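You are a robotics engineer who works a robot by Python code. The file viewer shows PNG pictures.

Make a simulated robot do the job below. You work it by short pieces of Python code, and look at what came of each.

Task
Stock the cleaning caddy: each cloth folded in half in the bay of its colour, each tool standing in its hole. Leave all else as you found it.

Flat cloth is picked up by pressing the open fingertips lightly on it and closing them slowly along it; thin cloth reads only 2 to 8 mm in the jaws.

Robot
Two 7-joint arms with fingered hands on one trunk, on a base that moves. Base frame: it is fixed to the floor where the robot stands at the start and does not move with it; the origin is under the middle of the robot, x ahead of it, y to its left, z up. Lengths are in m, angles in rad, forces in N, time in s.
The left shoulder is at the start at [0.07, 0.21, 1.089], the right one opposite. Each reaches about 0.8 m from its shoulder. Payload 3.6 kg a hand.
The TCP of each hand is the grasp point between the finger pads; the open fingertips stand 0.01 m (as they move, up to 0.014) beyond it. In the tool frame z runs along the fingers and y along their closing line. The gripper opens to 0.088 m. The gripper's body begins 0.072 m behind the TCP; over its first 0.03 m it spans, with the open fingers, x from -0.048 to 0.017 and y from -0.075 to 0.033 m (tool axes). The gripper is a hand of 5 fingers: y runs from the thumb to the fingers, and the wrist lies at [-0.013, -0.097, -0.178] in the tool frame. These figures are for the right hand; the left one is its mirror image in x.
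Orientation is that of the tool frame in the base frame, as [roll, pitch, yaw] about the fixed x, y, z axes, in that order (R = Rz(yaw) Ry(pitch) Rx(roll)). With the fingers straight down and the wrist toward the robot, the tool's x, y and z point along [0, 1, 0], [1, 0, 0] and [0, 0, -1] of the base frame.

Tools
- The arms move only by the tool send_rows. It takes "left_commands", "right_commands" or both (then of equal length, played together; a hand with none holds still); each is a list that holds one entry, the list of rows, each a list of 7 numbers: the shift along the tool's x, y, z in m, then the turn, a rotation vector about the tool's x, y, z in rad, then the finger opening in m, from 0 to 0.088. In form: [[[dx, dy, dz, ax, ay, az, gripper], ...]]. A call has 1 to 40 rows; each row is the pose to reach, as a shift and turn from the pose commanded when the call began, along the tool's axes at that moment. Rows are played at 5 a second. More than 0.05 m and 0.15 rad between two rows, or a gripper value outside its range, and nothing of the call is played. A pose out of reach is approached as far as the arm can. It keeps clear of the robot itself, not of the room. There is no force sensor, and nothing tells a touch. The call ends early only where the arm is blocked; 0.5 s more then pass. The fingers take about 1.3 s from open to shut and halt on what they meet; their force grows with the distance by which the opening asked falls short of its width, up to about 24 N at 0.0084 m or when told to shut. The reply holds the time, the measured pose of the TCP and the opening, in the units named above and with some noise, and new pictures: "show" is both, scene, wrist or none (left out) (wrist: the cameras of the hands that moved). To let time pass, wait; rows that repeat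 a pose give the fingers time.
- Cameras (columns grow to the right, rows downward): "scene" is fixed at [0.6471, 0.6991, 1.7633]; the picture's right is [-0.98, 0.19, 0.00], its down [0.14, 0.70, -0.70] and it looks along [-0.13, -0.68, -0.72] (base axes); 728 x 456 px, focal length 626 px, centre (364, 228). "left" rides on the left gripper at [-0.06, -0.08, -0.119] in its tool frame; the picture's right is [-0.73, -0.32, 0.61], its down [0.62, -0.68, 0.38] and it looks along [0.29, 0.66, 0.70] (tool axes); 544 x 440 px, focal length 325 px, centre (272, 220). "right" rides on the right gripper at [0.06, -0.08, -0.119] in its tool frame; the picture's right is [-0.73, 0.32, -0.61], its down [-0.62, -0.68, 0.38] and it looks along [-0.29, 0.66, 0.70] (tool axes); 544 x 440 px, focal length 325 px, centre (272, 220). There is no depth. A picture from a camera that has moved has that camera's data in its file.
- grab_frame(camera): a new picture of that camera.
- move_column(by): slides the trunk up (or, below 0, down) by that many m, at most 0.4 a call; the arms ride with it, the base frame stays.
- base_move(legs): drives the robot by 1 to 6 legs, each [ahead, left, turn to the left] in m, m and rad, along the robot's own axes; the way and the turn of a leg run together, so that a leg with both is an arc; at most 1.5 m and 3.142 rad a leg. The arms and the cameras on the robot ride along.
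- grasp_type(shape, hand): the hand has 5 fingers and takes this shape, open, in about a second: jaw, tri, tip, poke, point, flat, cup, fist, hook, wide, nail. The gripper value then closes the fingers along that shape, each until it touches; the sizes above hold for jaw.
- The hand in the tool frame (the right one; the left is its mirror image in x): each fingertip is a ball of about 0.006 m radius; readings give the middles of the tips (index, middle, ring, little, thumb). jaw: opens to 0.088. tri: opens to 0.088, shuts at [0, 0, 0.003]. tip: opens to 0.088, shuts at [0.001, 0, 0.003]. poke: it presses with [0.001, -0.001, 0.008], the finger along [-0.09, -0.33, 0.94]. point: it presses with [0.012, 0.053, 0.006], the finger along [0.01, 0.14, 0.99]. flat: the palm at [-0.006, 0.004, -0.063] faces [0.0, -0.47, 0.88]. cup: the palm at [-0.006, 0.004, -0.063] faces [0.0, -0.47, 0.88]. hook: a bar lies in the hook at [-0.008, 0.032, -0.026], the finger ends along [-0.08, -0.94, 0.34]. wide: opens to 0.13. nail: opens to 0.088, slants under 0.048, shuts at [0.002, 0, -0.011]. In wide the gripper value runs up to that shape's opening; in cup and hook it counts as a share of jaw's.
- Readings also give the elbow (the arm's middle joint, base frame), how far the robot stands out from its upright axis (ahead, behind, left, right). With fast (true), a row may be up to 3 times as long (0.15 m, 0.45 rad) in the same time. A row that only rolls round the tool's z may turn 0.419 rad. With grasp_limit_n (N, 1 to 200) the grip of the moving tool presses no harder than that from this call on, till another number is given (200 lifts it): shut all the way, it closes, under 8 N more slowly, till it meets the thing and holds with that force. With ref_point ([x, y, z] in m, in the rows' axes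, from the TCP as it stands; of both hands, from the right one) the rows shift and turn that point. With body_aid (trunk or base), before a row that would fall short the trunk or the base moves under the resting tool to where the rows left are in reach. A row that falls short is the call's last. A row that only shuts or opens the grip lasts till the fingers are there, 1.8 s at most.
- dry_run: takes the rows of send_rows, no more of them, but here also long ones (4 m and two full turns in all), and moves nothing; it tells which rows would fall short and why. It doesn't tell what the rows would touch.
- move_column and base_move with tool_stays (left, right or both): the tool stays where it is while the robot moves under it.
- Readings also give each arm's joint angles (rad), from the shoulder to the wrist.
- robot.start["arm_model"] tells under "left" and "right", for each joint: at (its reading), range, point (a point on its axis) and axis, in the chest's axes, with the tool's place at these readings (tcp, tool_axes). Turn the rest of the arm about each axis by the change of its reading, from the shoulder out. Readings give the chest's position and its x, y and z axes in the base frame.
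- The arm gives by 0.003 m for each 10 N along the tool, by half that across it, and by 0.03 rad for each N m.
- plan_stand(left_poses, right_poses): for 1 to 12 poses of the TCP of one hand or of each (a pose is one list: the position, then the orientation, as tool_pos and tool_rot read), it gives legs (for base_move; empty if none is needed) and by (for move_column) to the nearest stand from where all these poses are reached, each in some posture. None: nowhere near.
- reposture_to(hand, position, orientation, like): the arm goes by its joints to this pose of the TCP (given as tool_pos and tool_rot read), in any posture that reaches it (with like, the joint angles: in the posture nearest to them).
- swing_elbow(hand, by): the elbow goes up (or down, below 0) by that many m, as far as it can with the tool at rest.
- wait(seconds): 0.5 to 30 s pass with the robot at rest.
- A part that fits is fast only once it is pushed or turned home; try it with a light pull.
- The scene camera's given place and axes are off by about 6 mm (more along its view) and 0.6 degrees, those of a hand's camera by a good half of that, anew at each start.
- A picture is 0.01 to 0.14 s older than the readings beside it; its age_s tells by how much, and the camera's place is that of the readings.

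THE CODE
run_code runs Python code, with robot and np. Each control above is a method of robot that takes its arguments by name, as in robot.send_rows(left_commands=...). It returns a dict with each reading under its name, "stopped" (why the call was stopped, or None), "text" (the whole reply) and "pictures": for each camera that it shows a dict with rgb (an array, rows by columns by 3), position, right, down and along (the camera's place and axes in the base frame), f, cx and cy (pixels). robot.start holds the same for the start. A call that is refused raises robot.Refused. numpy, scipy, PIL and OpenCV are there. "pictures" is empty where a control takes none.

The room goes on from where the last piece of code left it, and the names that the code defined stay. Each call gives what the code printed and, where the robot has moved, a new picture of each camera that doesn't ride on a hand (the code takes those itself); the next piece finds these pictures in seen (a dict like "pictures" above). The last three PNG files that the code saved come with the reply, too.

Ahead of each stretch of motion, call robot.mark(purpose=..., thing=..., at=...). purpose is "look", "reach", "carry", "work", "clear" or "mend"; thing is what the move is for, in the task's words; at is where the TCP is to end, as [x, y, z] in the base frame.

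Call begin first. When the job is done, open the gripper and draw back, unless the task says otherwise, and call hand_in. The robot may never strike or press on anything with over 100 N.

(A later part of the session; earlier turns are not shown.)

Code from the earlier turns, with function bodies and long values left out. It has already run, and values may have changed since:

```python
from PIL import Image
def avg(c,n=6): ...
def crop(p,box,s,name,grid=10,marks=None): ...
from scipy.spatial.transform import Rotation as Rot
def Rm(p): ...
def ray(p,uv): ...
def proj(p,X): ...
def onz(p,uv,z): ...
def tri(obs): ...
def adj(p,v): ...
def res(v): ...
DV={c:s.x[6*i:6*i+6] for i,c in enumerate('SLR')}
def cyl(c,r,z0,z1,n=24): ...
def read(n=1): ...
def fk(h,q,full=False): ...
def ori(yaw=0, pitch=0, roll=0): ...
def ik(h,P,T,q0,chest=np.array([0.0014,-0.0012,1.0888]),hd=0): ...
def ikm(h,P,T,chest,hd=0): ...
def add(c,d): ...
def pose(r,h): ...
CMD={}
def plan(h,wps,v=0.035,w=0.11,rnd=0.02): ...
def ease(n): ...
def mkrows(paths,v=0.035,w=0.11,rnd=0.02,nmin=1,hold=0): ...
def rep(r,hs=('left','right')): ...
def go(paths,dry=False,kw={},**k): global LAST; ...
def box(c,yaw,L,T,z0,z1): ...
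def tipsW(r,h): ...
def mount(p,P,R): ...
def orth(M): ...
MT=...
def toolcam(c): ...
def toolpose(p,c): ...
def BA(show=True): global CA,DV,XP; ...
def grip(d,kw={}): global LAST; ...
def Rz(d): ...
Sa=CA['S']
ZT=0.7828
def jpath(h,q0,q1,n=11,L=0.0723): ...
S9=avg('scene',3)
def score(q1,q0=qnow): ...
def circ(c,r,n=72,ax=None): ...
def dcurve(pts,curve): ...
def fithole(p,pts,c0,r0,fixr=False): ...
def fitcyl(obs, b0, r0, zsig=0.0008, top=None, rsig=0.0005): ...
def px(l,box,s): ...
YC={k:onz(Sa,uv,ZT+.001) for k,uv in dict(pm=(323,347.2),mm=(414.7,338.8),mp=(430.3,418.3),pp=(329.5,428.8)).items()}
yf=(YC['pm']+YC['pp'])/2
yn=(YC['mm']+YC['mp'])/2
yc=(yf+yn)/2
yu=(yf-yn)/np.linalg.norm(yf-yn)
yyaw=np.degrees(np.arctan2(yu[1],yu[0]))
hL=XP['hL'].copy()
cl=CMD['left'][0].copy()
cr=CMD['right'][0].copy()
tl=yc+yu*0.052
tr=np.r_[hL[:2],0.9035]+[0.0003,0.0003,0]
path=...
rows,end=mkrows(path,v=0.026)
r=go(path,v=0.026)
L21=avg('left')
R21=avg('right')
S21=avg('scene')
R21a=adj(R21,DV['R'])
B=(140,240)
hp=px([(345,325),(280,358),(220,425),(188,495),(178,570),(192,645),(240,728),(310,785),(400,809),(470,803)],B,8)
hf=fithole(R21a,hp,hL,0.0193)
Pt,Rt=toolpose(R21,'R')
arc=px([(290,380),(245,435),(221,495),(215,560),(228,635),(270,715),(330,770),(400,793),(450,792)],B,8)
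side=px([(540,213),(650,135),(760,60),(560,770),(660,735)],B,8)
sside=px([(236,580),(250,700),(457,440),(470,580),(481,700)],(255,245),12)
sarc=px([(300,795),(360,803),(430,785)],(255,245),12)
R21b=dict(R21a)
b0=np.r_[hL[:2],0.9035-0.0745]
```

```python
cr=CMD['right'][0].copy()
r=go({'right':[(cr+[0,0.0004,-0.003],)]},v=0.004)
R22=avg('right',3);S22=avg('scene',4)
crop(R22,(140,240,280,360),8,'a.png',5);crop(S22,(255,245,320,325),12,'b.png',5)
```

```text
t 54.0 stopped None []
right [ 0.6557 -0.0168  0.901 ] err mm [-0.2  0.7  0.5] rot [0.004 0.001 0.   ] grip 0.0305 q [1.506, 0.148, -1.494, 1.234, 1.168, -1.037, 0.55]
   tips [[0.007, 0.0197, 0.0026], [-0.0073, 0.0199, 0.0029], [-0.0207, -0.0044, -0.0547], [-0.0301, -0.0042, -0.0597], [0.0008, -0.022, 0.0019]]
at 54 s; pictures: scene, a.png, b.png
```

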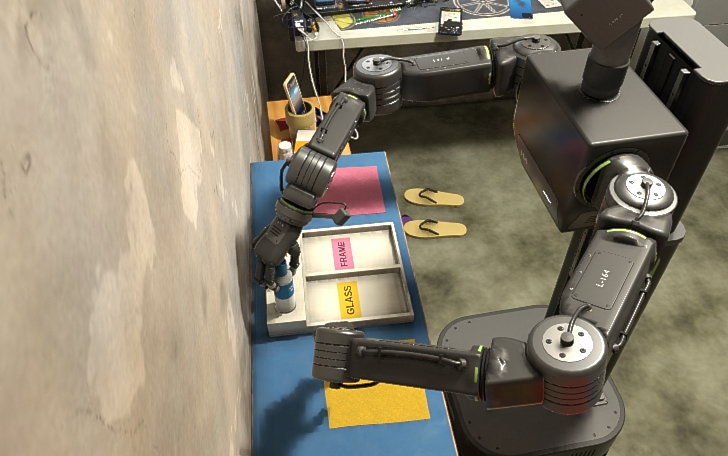

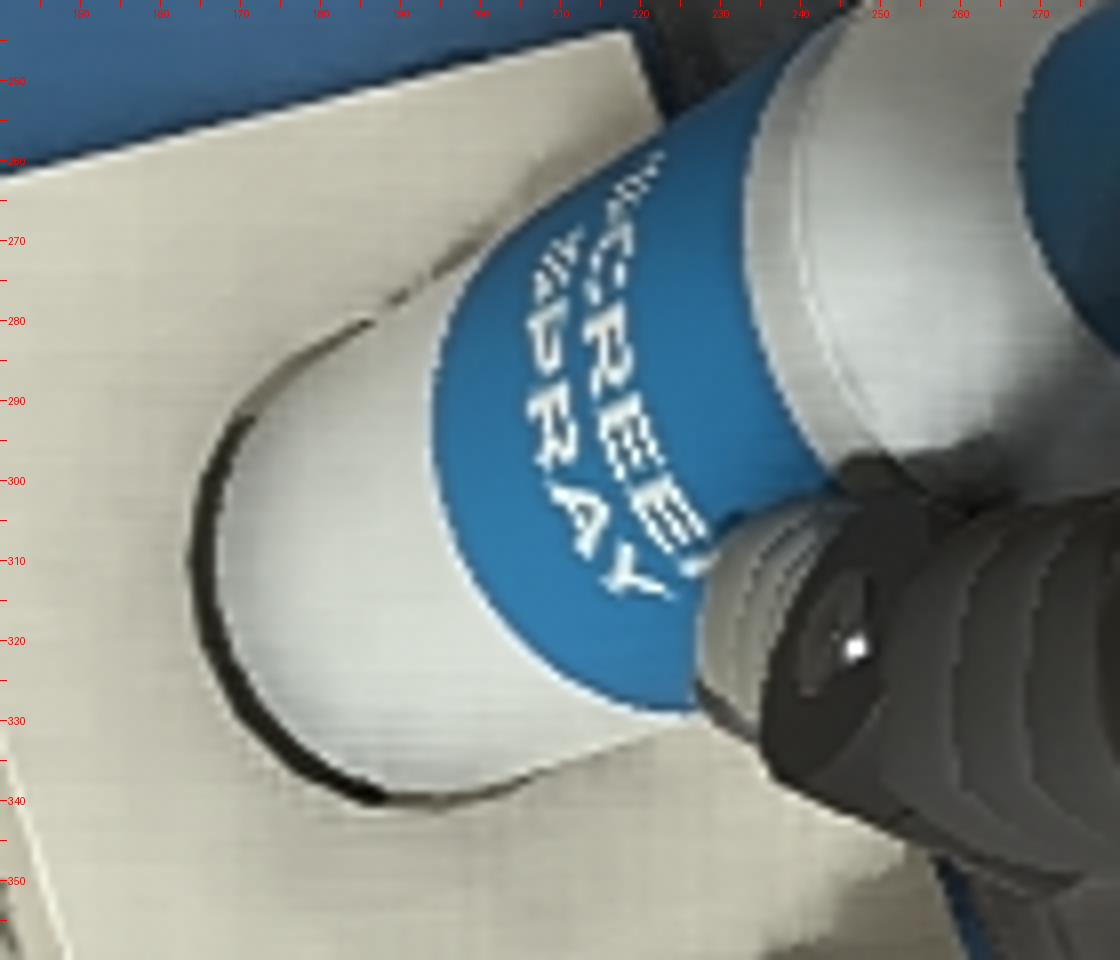

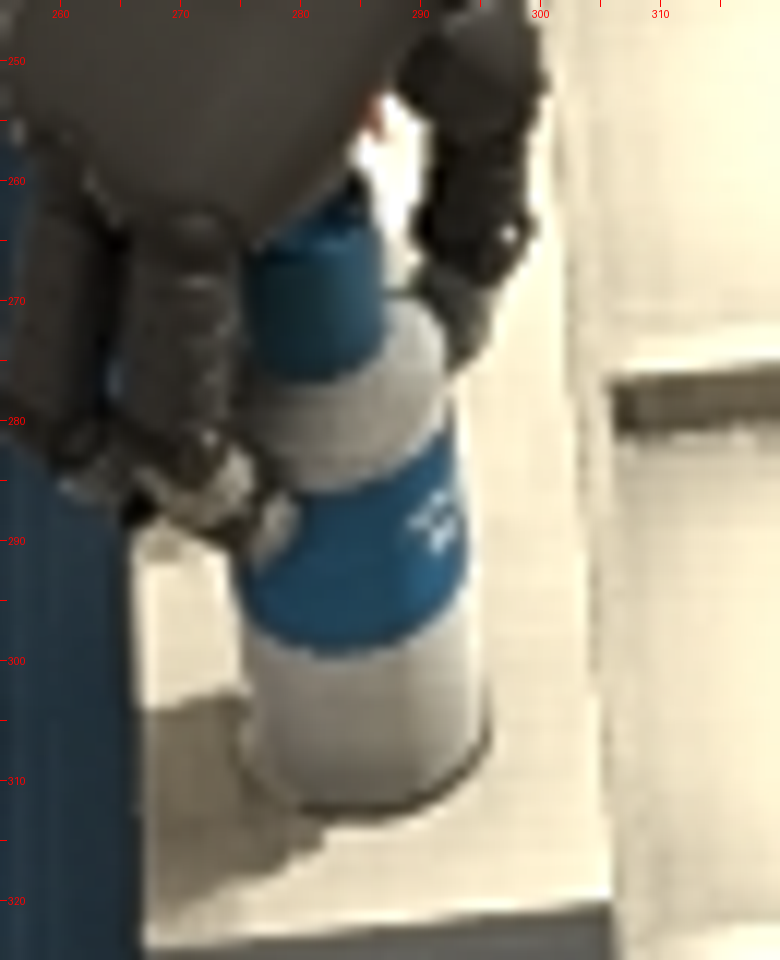

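```python
cr=CMD['right'][0].copy()
r=go({'right':[(cr+[0,0,-0.010],)]},v=0.005)
R23=avg('right',2);crop(R23,(140,200,340,360),5,'a.png',5)
a=R23['rgb'][235:290,235:275].astype(float);b=R22['rgb'][235:290,235:275].astype(float)
def edgecol(p): 
    row=p['rgb'][262,245:295].astype(float);return 245+int(np.argmax(-np.diff(row[:,0])))
print(edgecol(R22),edgecol(R23))
```

```text
t 54.7 stopped None []
right [ 0.656  -0.0168  0.892 ] err mm [0.1 0.7 1.5] rot [0.004 0.001 0.   ] grip 0.0305 q [1.489, 0.15, -1.501, 1.232, 1.154, -1.023, 0.553]
   tips [[0.007, 0.0197, 0.0026], [-0.0073, 0.0199, 0.0029], [-0.0207, -0.0044, -0.0547], [-0.0301, -0.0042, -0.0597], [0.0008, -0.022, 0.0019]]
266 267
at 55 s; pictures: scene, a.png
```

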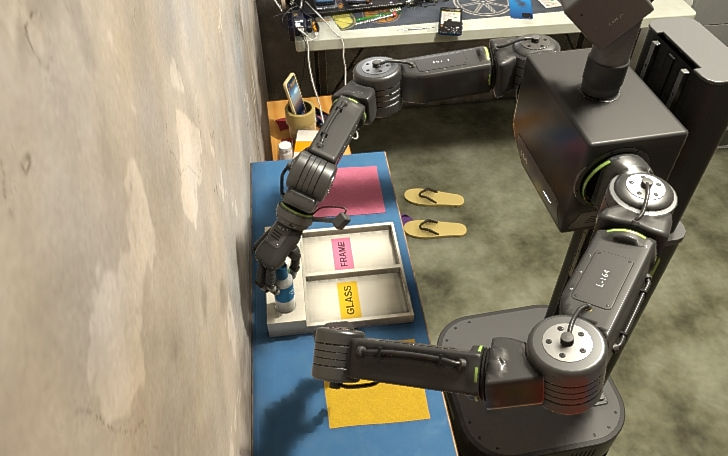

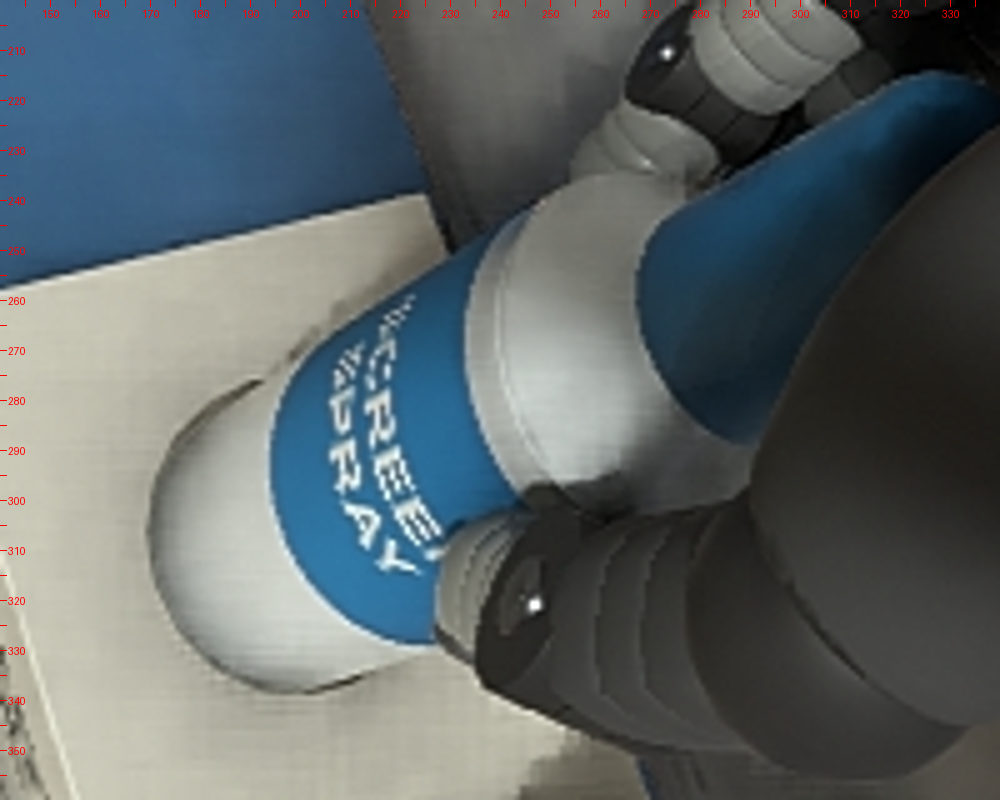

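```python
cr=CMD['right'][0].copy()
r=go({'right':[(cr+[0,-0.0003,-0.0275],)]},v=0.009)
robot.mark(purpose='clear',thing='spray bottle',at=[float(x) for x in CMD['right'][0]])
r=grip({'right':0.052})
R24=avg('right',2);crop(R24,(140,200,340,360),4,'a.png',5)
cr=CMD['right'][0].copy();cl=CMD['left'][0].copy()
tr=yc-yu*0.052;tr[2]=0.803;tl=yc+yu*0.052+[0.001,0.0005,0];tl[2]=0.803
path={'right':[(cr+[0,0,0.075],),((0.57,0.0,0.94),ori(52),0.044),((0.48,0.085,0.89),ori(76),0.036),(tr+[0,0,0.03],ori(yyaw+90),0.034),(tr,)],'left':[(tl,)]}
go(path,dry=True,v=0.028)
```

```text
t 56.0 stopped None []
right [ 0.6555 -0.018   0.8648] err mm [-0.4 -0.2  1.8] rot [0.006 0.002 0.   ] grip 0.0301 q [1.442, 0.148, -1.517, 1.222, 1.114, -0.984, 0.56]
   tips [[0.008, 0.0204, 0.0029], [-0.0085, 0.0193, 0.003], [-0.0209, -0.004, -0.0544], [-0.0301, -0.0042, -0.0597], [0.0008, -0.022, 0.0019]]
t 57.7 stopped None []
right [ 0.6555 -0.0182  0.8648] err mm [-0.4 -0.4  1.8] rot [0.004 0.001 0.   ] grip 0.0507 q [1.442, 0.148, -1.517, 1.222, 1.114, -0.984, 0.559]
   tips [[0.008, 0.0311, 0.0033], [-0.0083, 0.0318, 0.0044], [-0.0205, -0.0043, -0.0471], [-0.0301, -0.0076, -0.053], [0.0003, -0.0324, 0.002]]
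17 rows every row is in reach
left fingertips at the last pose, as now bent (base frame): [[0.565, 0.119, 0.8], [0.58, 0.117, 0.8], [0.595, 0.145, 0.85], [0.605, 0.146, 0.856], [0.576, 0.165, 0.801]]
right fingertips at the last pose, as now bent (base frame): [[0.465, 0.181, 0.8], [0.481, 0.181, 0.799], [0.49, 0.143, 0.85], [0.499, 0.139, 0.856], [0.467, 0.118, 0.801]]
at 58 s; pictures: scene, a.png
```

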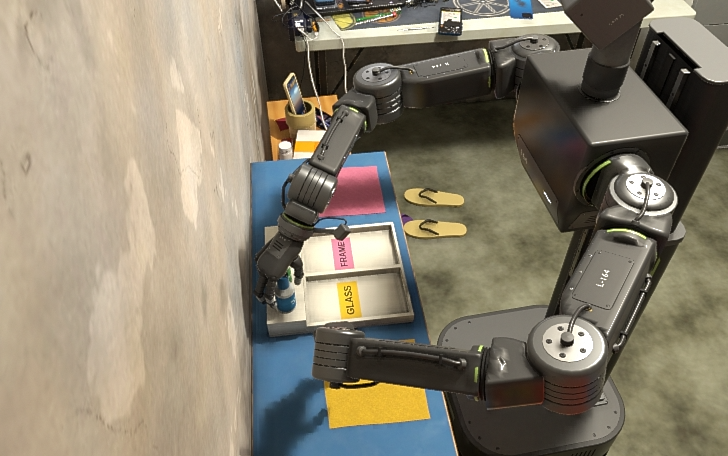

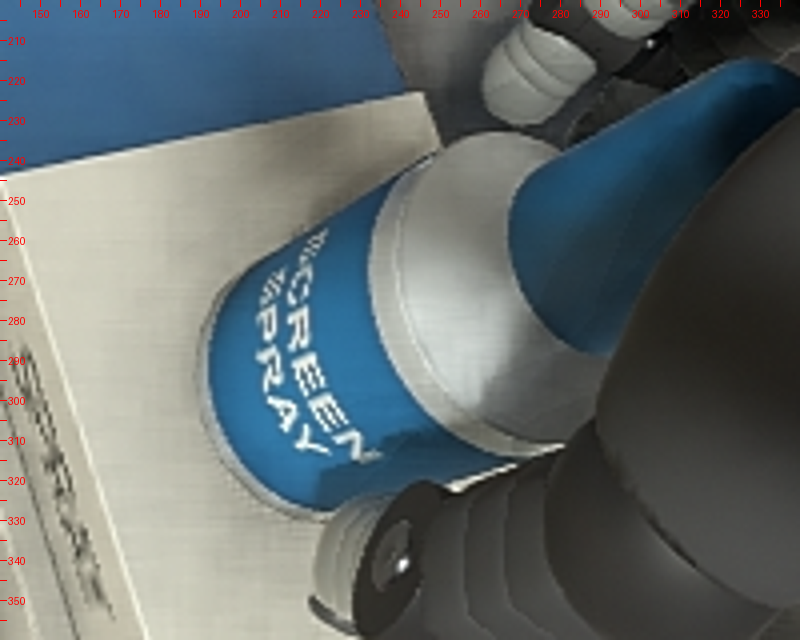

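```python
import cv2
def topview(p,z,x0=0.36,x1=0.72,y0=-0.5,y1=0.28,res=0.001):
    xs=np.arange(x1,x0,-res);ys=np.arange(y1,y0,-res)
    Y,Xg=np.meshgrid(ys,xs);uv=proj(p,np.stack([Xg,Y,np.full_like(Xg,z)],-1))-0.5
    return cv2.remap(p['rgb'],uv[...,0].astype(np.float32),uv[...,1].astype(np.float32),cv2.INTER_CUBIC),xs,ys
im,xs,ys=topview(adj(S9,DV['S']),ZT+0.001)
Image.fromarray(im).resize((1560,720)).save('a.png')
m=(im[...,0].astype(int)-im[...,2].astype(int))
for name,xr,yr,th in (('yellow',np.arange(0.445,0.60,0.02),(0.045,0.26),35),('pink',np.arange(0.42,0.57,0.02),(-0.45,-0.245),15)):
    for x in xr:
        i=np.argmin(abs(xs-x));sel=(ys>yr[0])&(ys<yr[1])&(m[i]>th);a,b=ys[sel].min(),ys[sel].max();print(name,round(x,3),round(a,4),round(b,4),'mid',round((a+b)/2,4),'w',round(b-a,4))
for name,yr,th in (('yellow',np.arange(0.08,0.215,0.022),35),('pink',np.arange(-0.41,-0.275,0.022),15)):
    for y in yr:
        j=np.argmin(abs(ys-y));sel=(xs>0.392)&(xs<(0.64 if name=='yellow' else 0.592))&(m[:,j]>th)&(xs>(0.42 if name=='yellow' else 0.39));a,b=xs[sel].min(),xs[sel].max();print(name,round(y,3),round(a,4),round(b,4),round(b-a,4))
print(tl,tr)
```

```text
yellow 0.445 0.073 0.231 mid 0.152 w 0.158
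yellow 0.465 0.071 0.23 mid 0.1505 w 0.159
yellow 0.485 0.068 0.229 mid 0.1485 w 0.161
yellow 0.505 0.066 0.227 mid 0.1465 w 0.161
yellow 0.525 0.063 0.225 mid 0.144 w 0.162
yellow 0.545 0.061 0.223 mid 0.142 w 0.162
yellow 0.565 0.06 0.22 mid 0.14 w 0.16
yellow 0.585 0.06 0.219 mid 0.1395 w 0.159
pink 0.42 -0.421 -0.262 mid -0.3415 w 0.159
pink 0.44 -0.422 -0.263 mid -0.3425 w 0.159
pink 0.46 -0.426 -0.265 mid -0.3455 w 0.161
pink 0.48 -0.428 -0.267 mid -0.3475 w 0.161
pink 0.5 -0.449 -0.269 mid -0.359 w 0.18
pink 0.52 -0.431 -0.271 mid -0.351 w 0.16
pink 0.54 -0.432 -0.274 mid -0.353 w 0.158
pink 0.56 -0.433 -0.275 mid -0.354 w 0.158
yellow 0.08 0.433 0.602 0.169
yellow 0.102 0.435 0.606 0.171
yellow 0.124 0.437 0.608 0.171
yellow 0.146 0.438 0.609 0.171
yellow 0.168 0.439 0.61 0.171
yellow 0.19 0.441 0.61 0.169
yellow 0.212 0.443 0.611 0.168
pink -0.41 0.402 0.571 0.169
pink -0.388 0.405 0.574 0.169
pink -0.366 0.406 0.577 0.171
pink -0.344 0.407 0.578 0.171
pink -0.322 0.409 0.578 0.169
pink -0.3 0.411 0.579 0.168
pink -0.278 0.412 0.579 0.167
[0.5746 0.1414 0.803 ] [0.47   0.1496 0.803 ]
at 58 s; pictures: a.png
```

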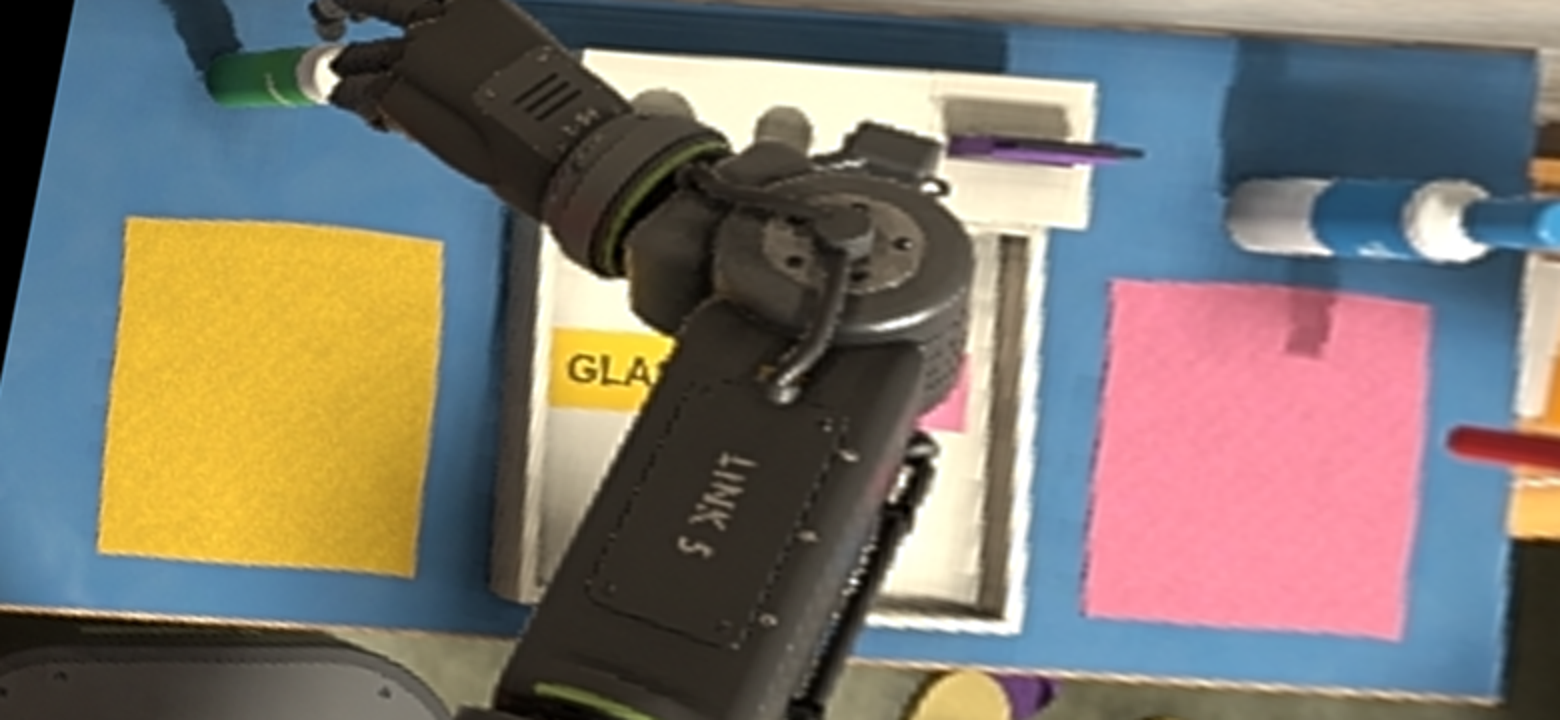

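```python
tl=np.array([0.5765,0.140,0.803]);tr=np.array([0.470,0.1508,0.803])
path={'right':[(cr+[0,0,0.075],),((0.57,0.0,0.94),ori(52),0.044),((0.48,0.085,0.89),ori(76),0.036),(tr+[0,0,0.03],ori(yyaw+90),0.034),(tr,)],'left':[(tl,)]}
robot.mark(purpose='reach',thing='yellow cloth',at=[float(x) for x in tr])
r=go(path,v=0.028);r25=r
L25=avg('left',3);R25=avg('right',3);S25=avg('scene',3)
crop(L25,(0,0,544,440),2,'a.png',20);crop(R25,(0,0,544,440),2,'b.png',20)
print(toolpose(L25,'L')[0],toolpose(R25,'R')[0])
```

```text
t 61.7 stopped None []
right [0.4702 0.1528 0.8018] err mm [ 0.2  2.  -1.2] rot [-0.001 -0.002 -0.   ] grip 0.0343 q [1.288, -0.176, -1.58, 1.223, 1.353, -0.869, -0.105]
   tips [[0.0078, 0.0227, 0.0028], [-0.008, 0.0229, 0.003], [-0.0208, -0.005, -0.0469], [-0.0307, -0.0073, -0.0522], [-0.0003, -0.0243, 0.0029]]
left [0.5749 0.1398 0.8046] err mm [-1.6 -0.2  1.6] rot [-0.004  0.    -0.005] grip 0.033 q [1.459, 0.881, -1.74, 1.314, 2.236, -1.147, -1.454]
   tips [[-0.0074, 0.0226, 0.0041], [0.0083, 0.022, 0.0039], [0.0212, -0.0061, -0.046], [0.031, -0.0067, -0.0528], [0.0, -0.0243, 0.0029]]
[0.5752 0.141  0.8045] [0.4707 0.1534 0.8007]
at 62 s; pictures: scene, a.png, b.png
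```

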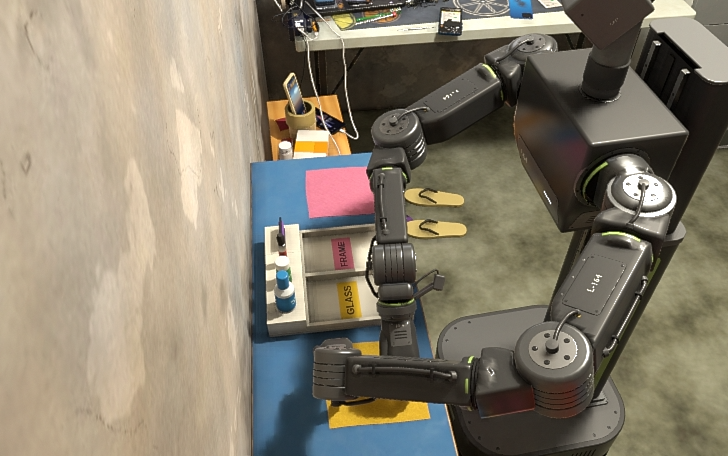

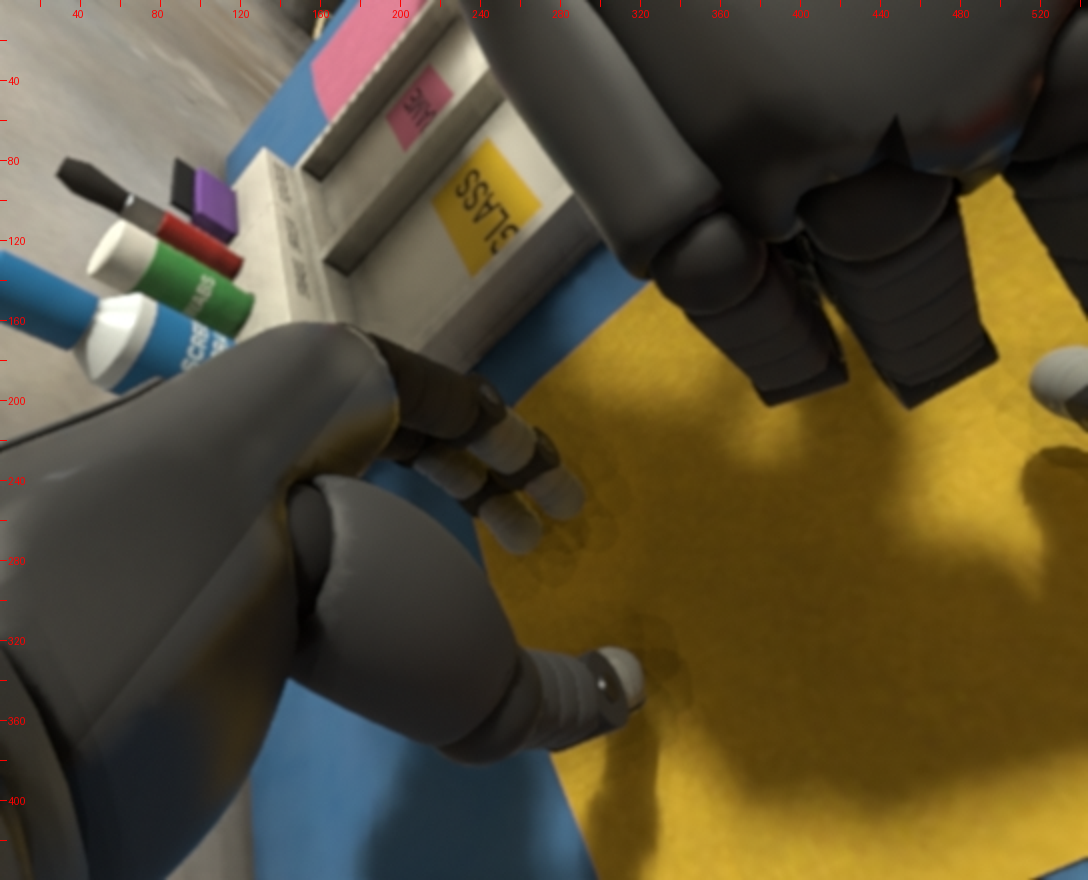

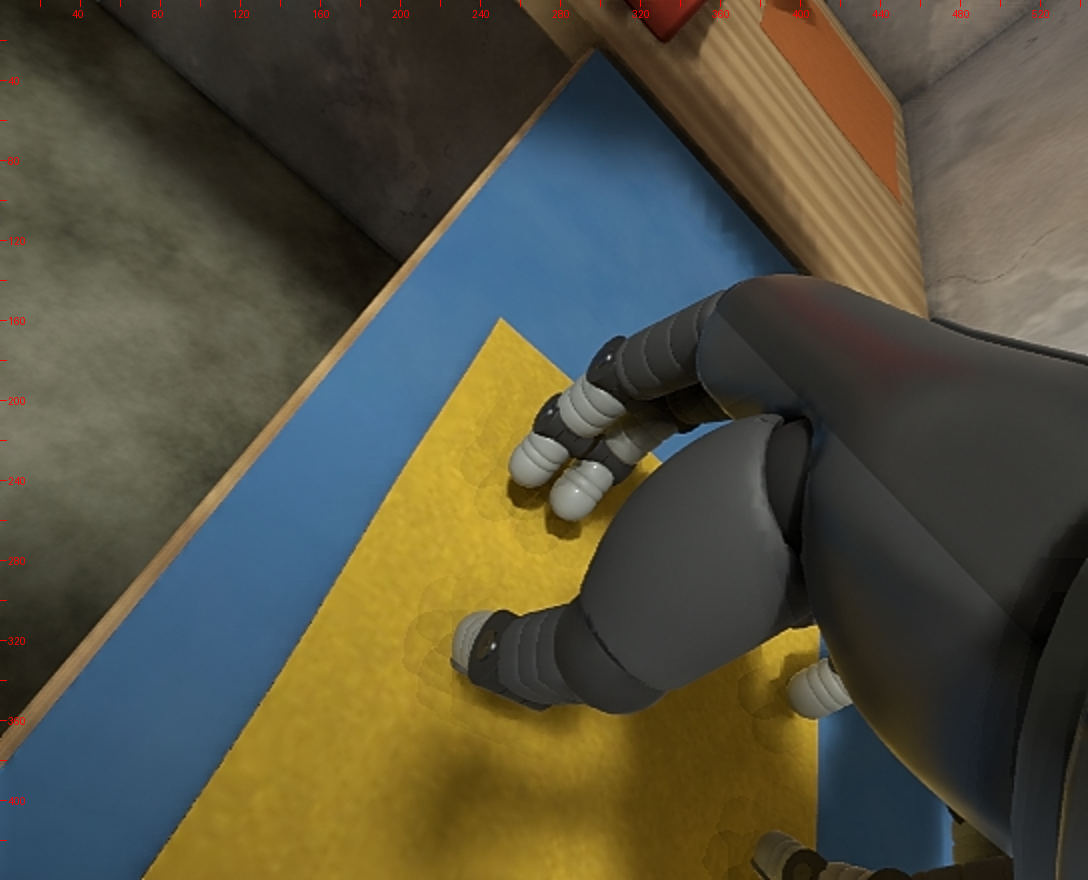

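```python
R25a=adj(R25,DV['R']);L25a=adj(L25,DV['L']);L21a=adj(L21,DV['L'])
print(onz(R25a,(250.5,158.7),ZT+.001),tri([(R25a,(250.5,158.7)),(Sa,(430.3,418.3))]),tri([(L21a,(453,100.5)),(Sa,(414.7,338.8))]))
cl=CMD['left'][0].copy();cr=CMD['right'][0].copy()
robot.mark(purpose='reach',thing='yellow cloth',at=[0.470,0.150,0.792])
r=go({'left':[(cl+[0,0,-0.0125],)],'right':[(cr+[0,-0.0015,-0.0115],)]},v=0.005)
L26=avg('left',2);R26=avg('right',2)
crop(L26,(200,180,400,400),4,'a.png',20);crop(R26,(180,150,380,400),4,'b.png',20)
print(toolpose(L26,'L')[0],toolpose(R26,'R')[0],CMD['left'][0],CMD['right'][0])
```

```text
[0.4448 0.2297 0.7838] [0.4445 0.2307 0.783 ] [0.4297 0.0704 0.7783]
t 62.9 stopped None []
left [0.5762 0.1393 0.7913] err mm [-0.3 -0.7  0.8] rot [-0.004  0.    -0.005] grip 0.033 q [1.431, 0.871, -1.735, 1.295, 2.232, -1.133, -1.471]
   tips [[-0.0074, 0.0226, 0.0041], [0.0083, 0.022, 0.0039], [0.0212, -0.0061, -0.046], [0.031, -0.0067, -0.0528], [0.0, -0.0243, 0.0029]]
right [0.4691 0.1501 0.7912] err mm [-0.9  0.8 -0.3] rot [-0.001 -0.002 -0.   ] grip 0.0343 q [1.269, -0.171, -1.588, 1.22, 1.342, -0.857, -0.112]
   tips [[0.0078, 0.0227, 0.0028], [-0.008, 0.0229, 0.003], [-0.0208, -0.005, -0.0469], [-0.0307, -0.0073, -0.0522], [-0.0003, -0.0243, 0.0029]]
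[0.576  0.1401 0.7905] [0.4693 0.1506 0.7911] [0.5765 0.14   0.7905] [0.47   0.1493 0.7915]
at 63 s; pictures: scene, a.png, b.png
```

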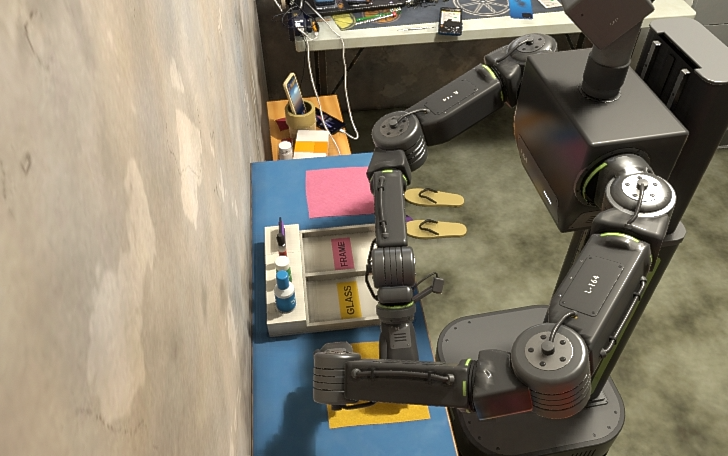

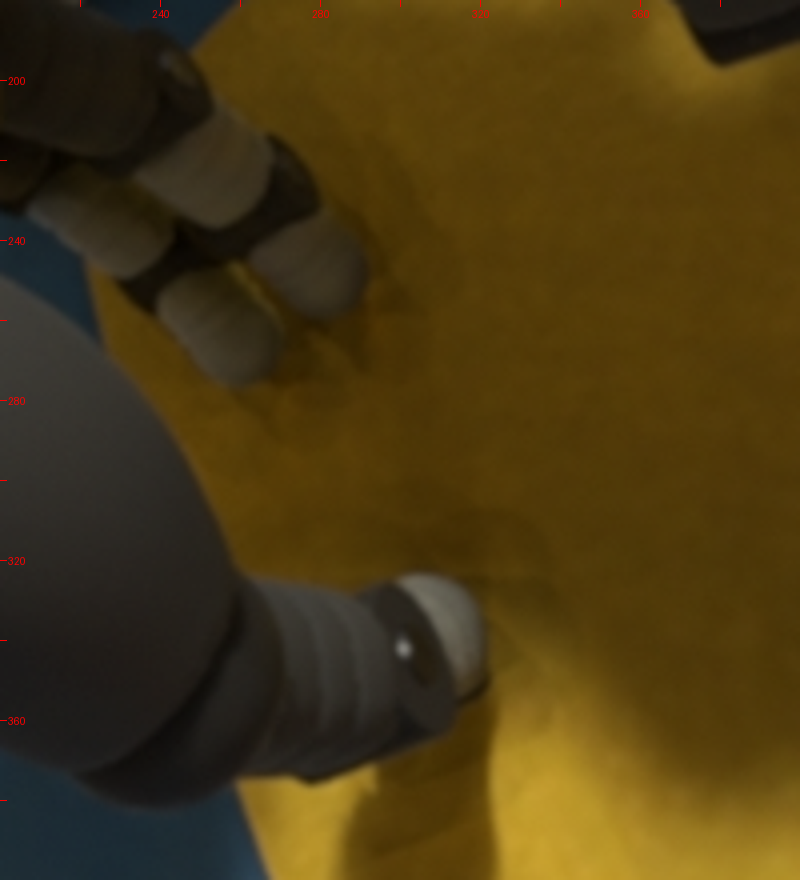

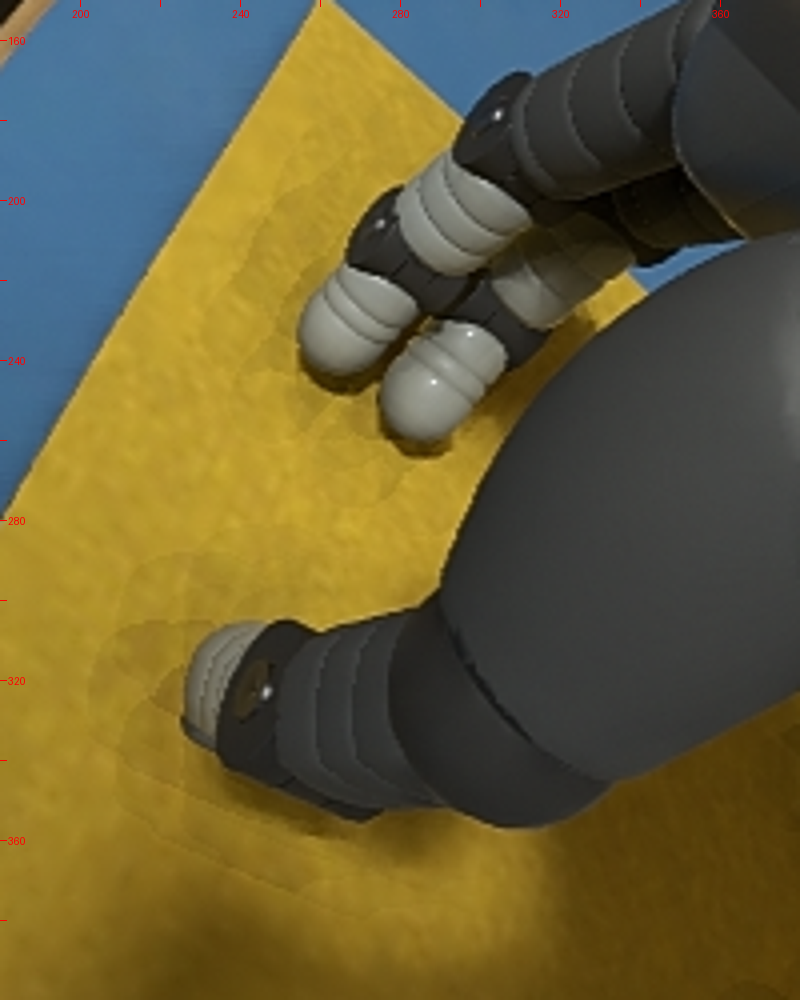

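```python
def down(dl,dr,**k):
    p={}
    if dl: p['left']=[(CMD['left'][0]+[0,0,-dl],)]
    if dr: p['right']=[(CMD['right'][0]+[0,0,-dr],)]
    return go(p,v=0.005,**k)
r=down(0.003,0.003)
L27=avg('left',2);R27=avg('right',2)
crop(L27,(200,180,400,400),4,'a.png',20);crop(R27,(180,150,380,400),4,'b.png',20)
print(toolpose(L27,'L')[0],toolpose(R27,'R')[0],CMD['left'][0],CMD['right'][0])
```

```text
t 63.6 stopped None []
left [0.5752 0.1401 0.7904] err mm [-1.3  0.1  2.9] rot [-0.004 -0.001 -0.005] grip 0.0328 q [1.428, 0.869, -1.733, 1.292, 2.232, -1.131, -1.475]
   tips [[-0.0074, 0.0226, 0.0041], [0.0076, 0.0241, 0.0032], [0.0212, -0.0061, -0.046], [0.031, -0.0067, -0.0528], [0.0, -0.0243, 0.0029]]
right [0.4697 0.1484 0.7911] err mm [-0.3 -0.9  2.6] rot [ 0.001 -0.003 -0.002] grip 0.0348 q [1.265, -0.171, -1.59, 1.215, 1.34, -0.852, -0.115]
   tips [[0.0078, 0.0227, 0.0028], [-0.008, 0.0229, 0.003], [-0.0208, -0.005, -0.0469], [-0.0307, -0.0073, -0.0522], [-0.0003, -0.0243, 0.0029]]
[0.5766 0.1403 0.7908] [0.4707 0.1504 0.7913] [0.5765 0.14   0.7875] [0.47   0.1493 0.7885]
at 64 s; pictures: scene, a.png, b.png
```

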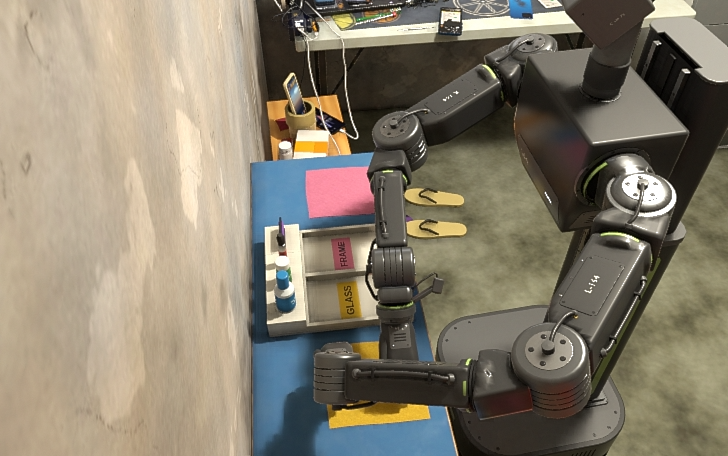

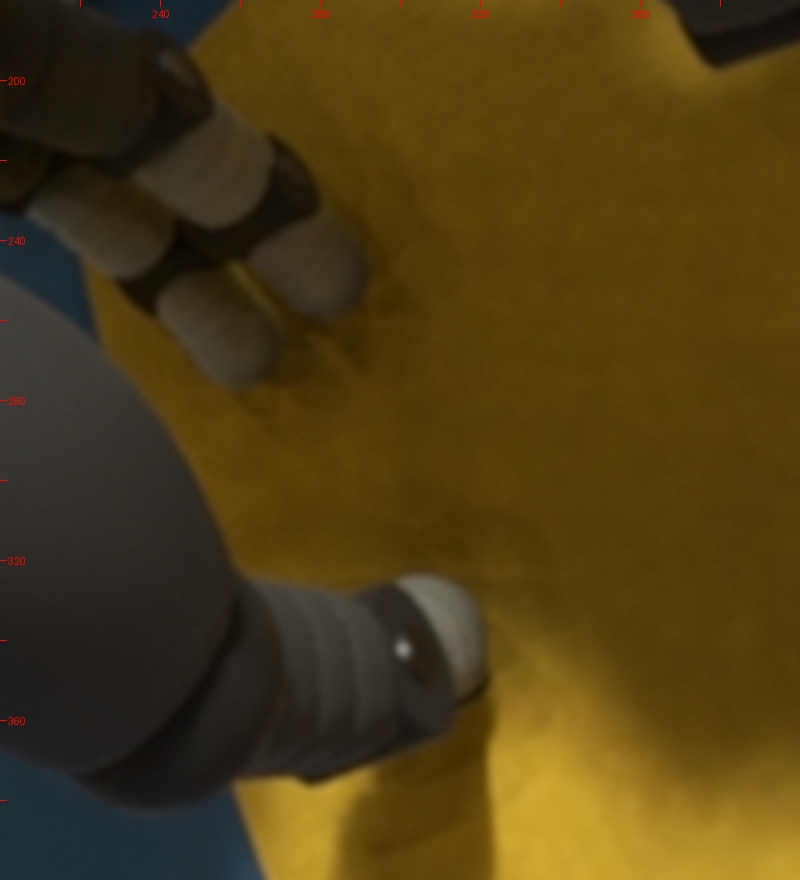

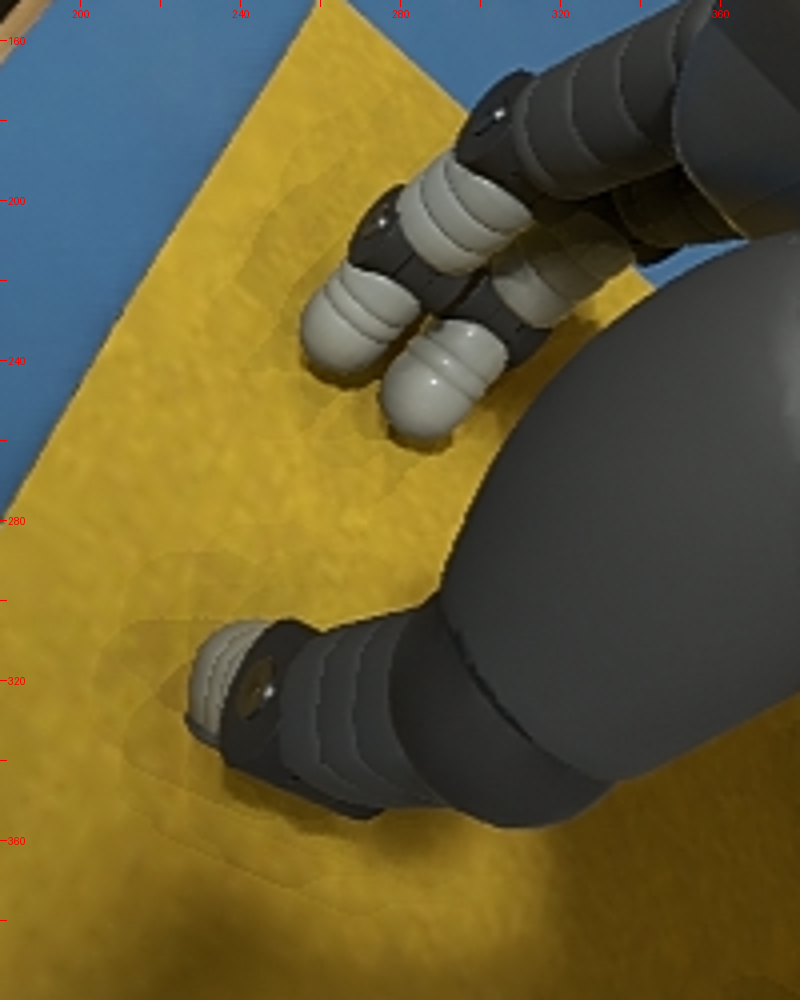

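```python
robot.mark(purpose='work',thing='yellow cloth',at=[0.470,0.150,0.791])
rows=[[0,0,0,0,0,0,g] for g in (0.029,0.024,0.019,0.014,0.009,0.0045,0.0)]
r=robot.send_rows(left_commands=[rows],right_commands=[rows],grasp_limit_n=12)
CMD['left'][2]=0;CMD['right'][2]=0;LAST=r;rep(r)
L28=avg('left',2);R28=avg('right',2)
crop(L28,(0,0,544,440),2,'a.png',20);crop(R28,(0,0,544,440),2,'b.png',20)
```

```text
t 66.8 stopped None []
left [0.5763 0.1383 0.7903] err mm [-0.2 -1.7  2.8] rot [-0.007 -0.001 -0.003] grip 0.0 q [1.426, 0.867, -1.733, 1.29, 2.234, -1.131, -1.477]
   tips [[-0.0071, 0.0065, 0.0035], [0.0072, 0.0022, 0.0043], [0.0205, -0.0068, -0.0471], [0.0302, -0.007, -0.0529], [-0.0006, -0.0031, 0.0029]]
right [0.4699 0.1486 0.7914] err mm [-0.1 -0.7  2.9] rot [ 0.003 -0.003 -0.002] grip 0.0 q [1.264, -0.171, -1.588, 1.215, 1.34, -0.852, -0.115]
   tips [[0.0074, 0.007, 0.004], [-0.0069, 0.0042, 0.0035], [-0.0208, -0.005, -0.0469], [-0.0307, -0.0073, -0.0522], [0.0011, -0.0028, 0.0022]]
at 69 s; pictures: scene, a.png, b.png
```

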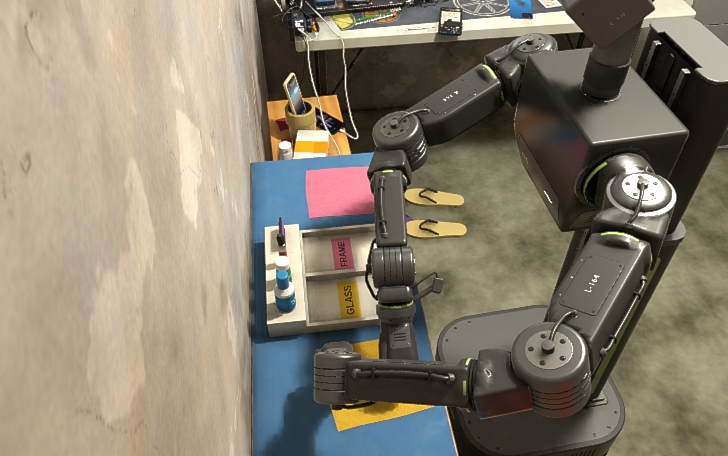

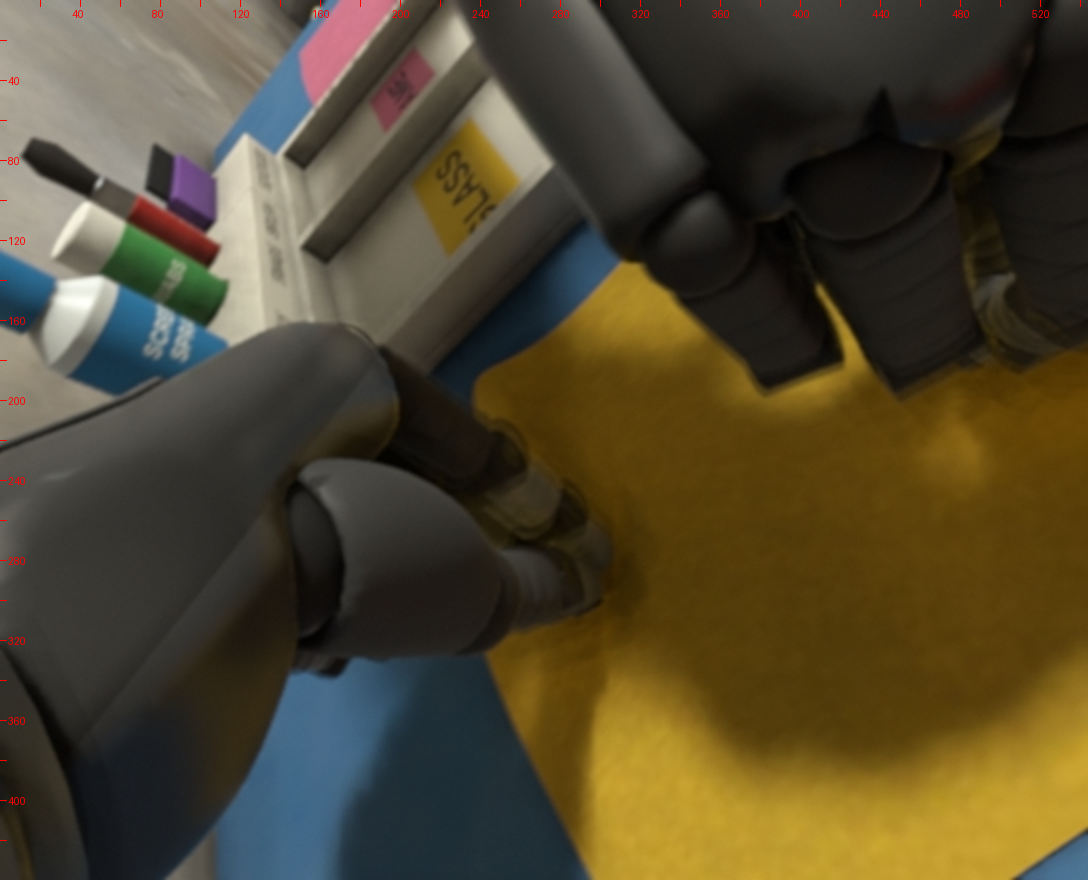

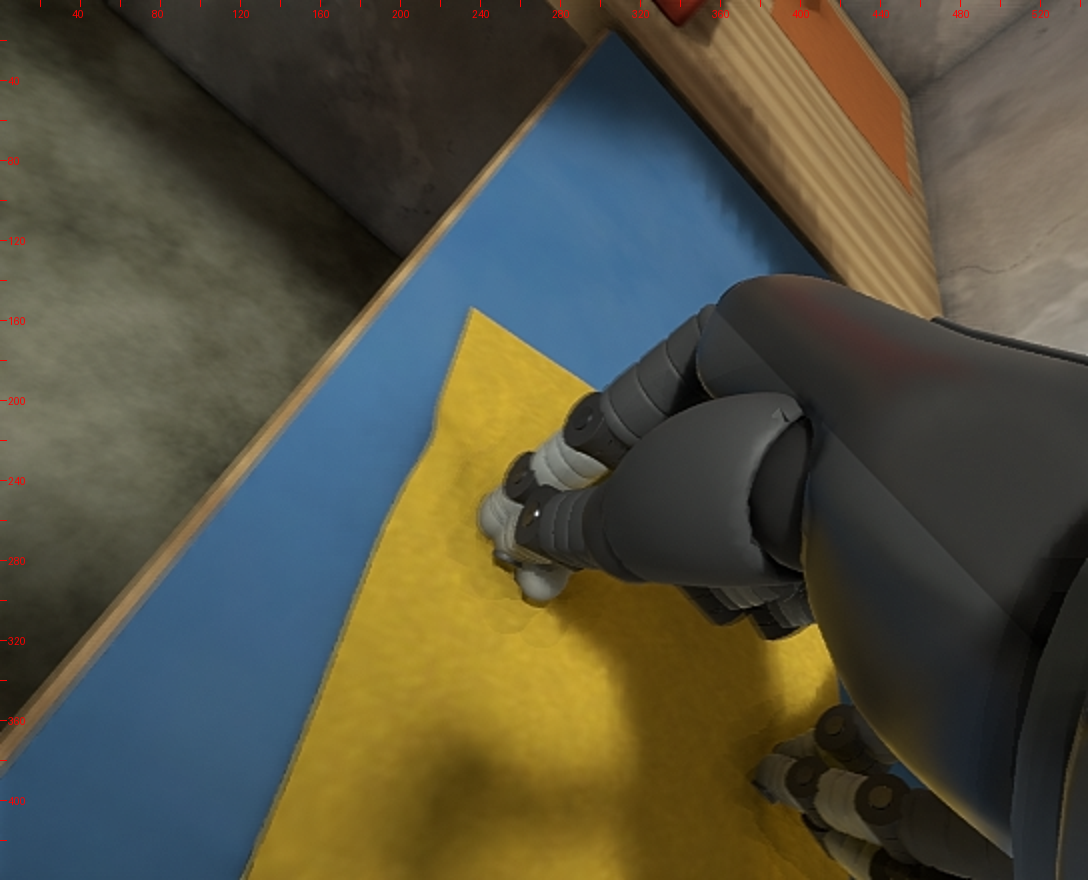

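```python
L29=avg('left',1);R29=avg('right',1);S29=avg('scene',3)
crop(L29,(180,160,400,380),5,'a.png',20);crop(R29,(180,140,440,440),4,'b.png',20);crop(S29,(290,310,470,456),6,'c.png')
```

```text
at 73 s; pictures: a.png, b.png, c.png
```

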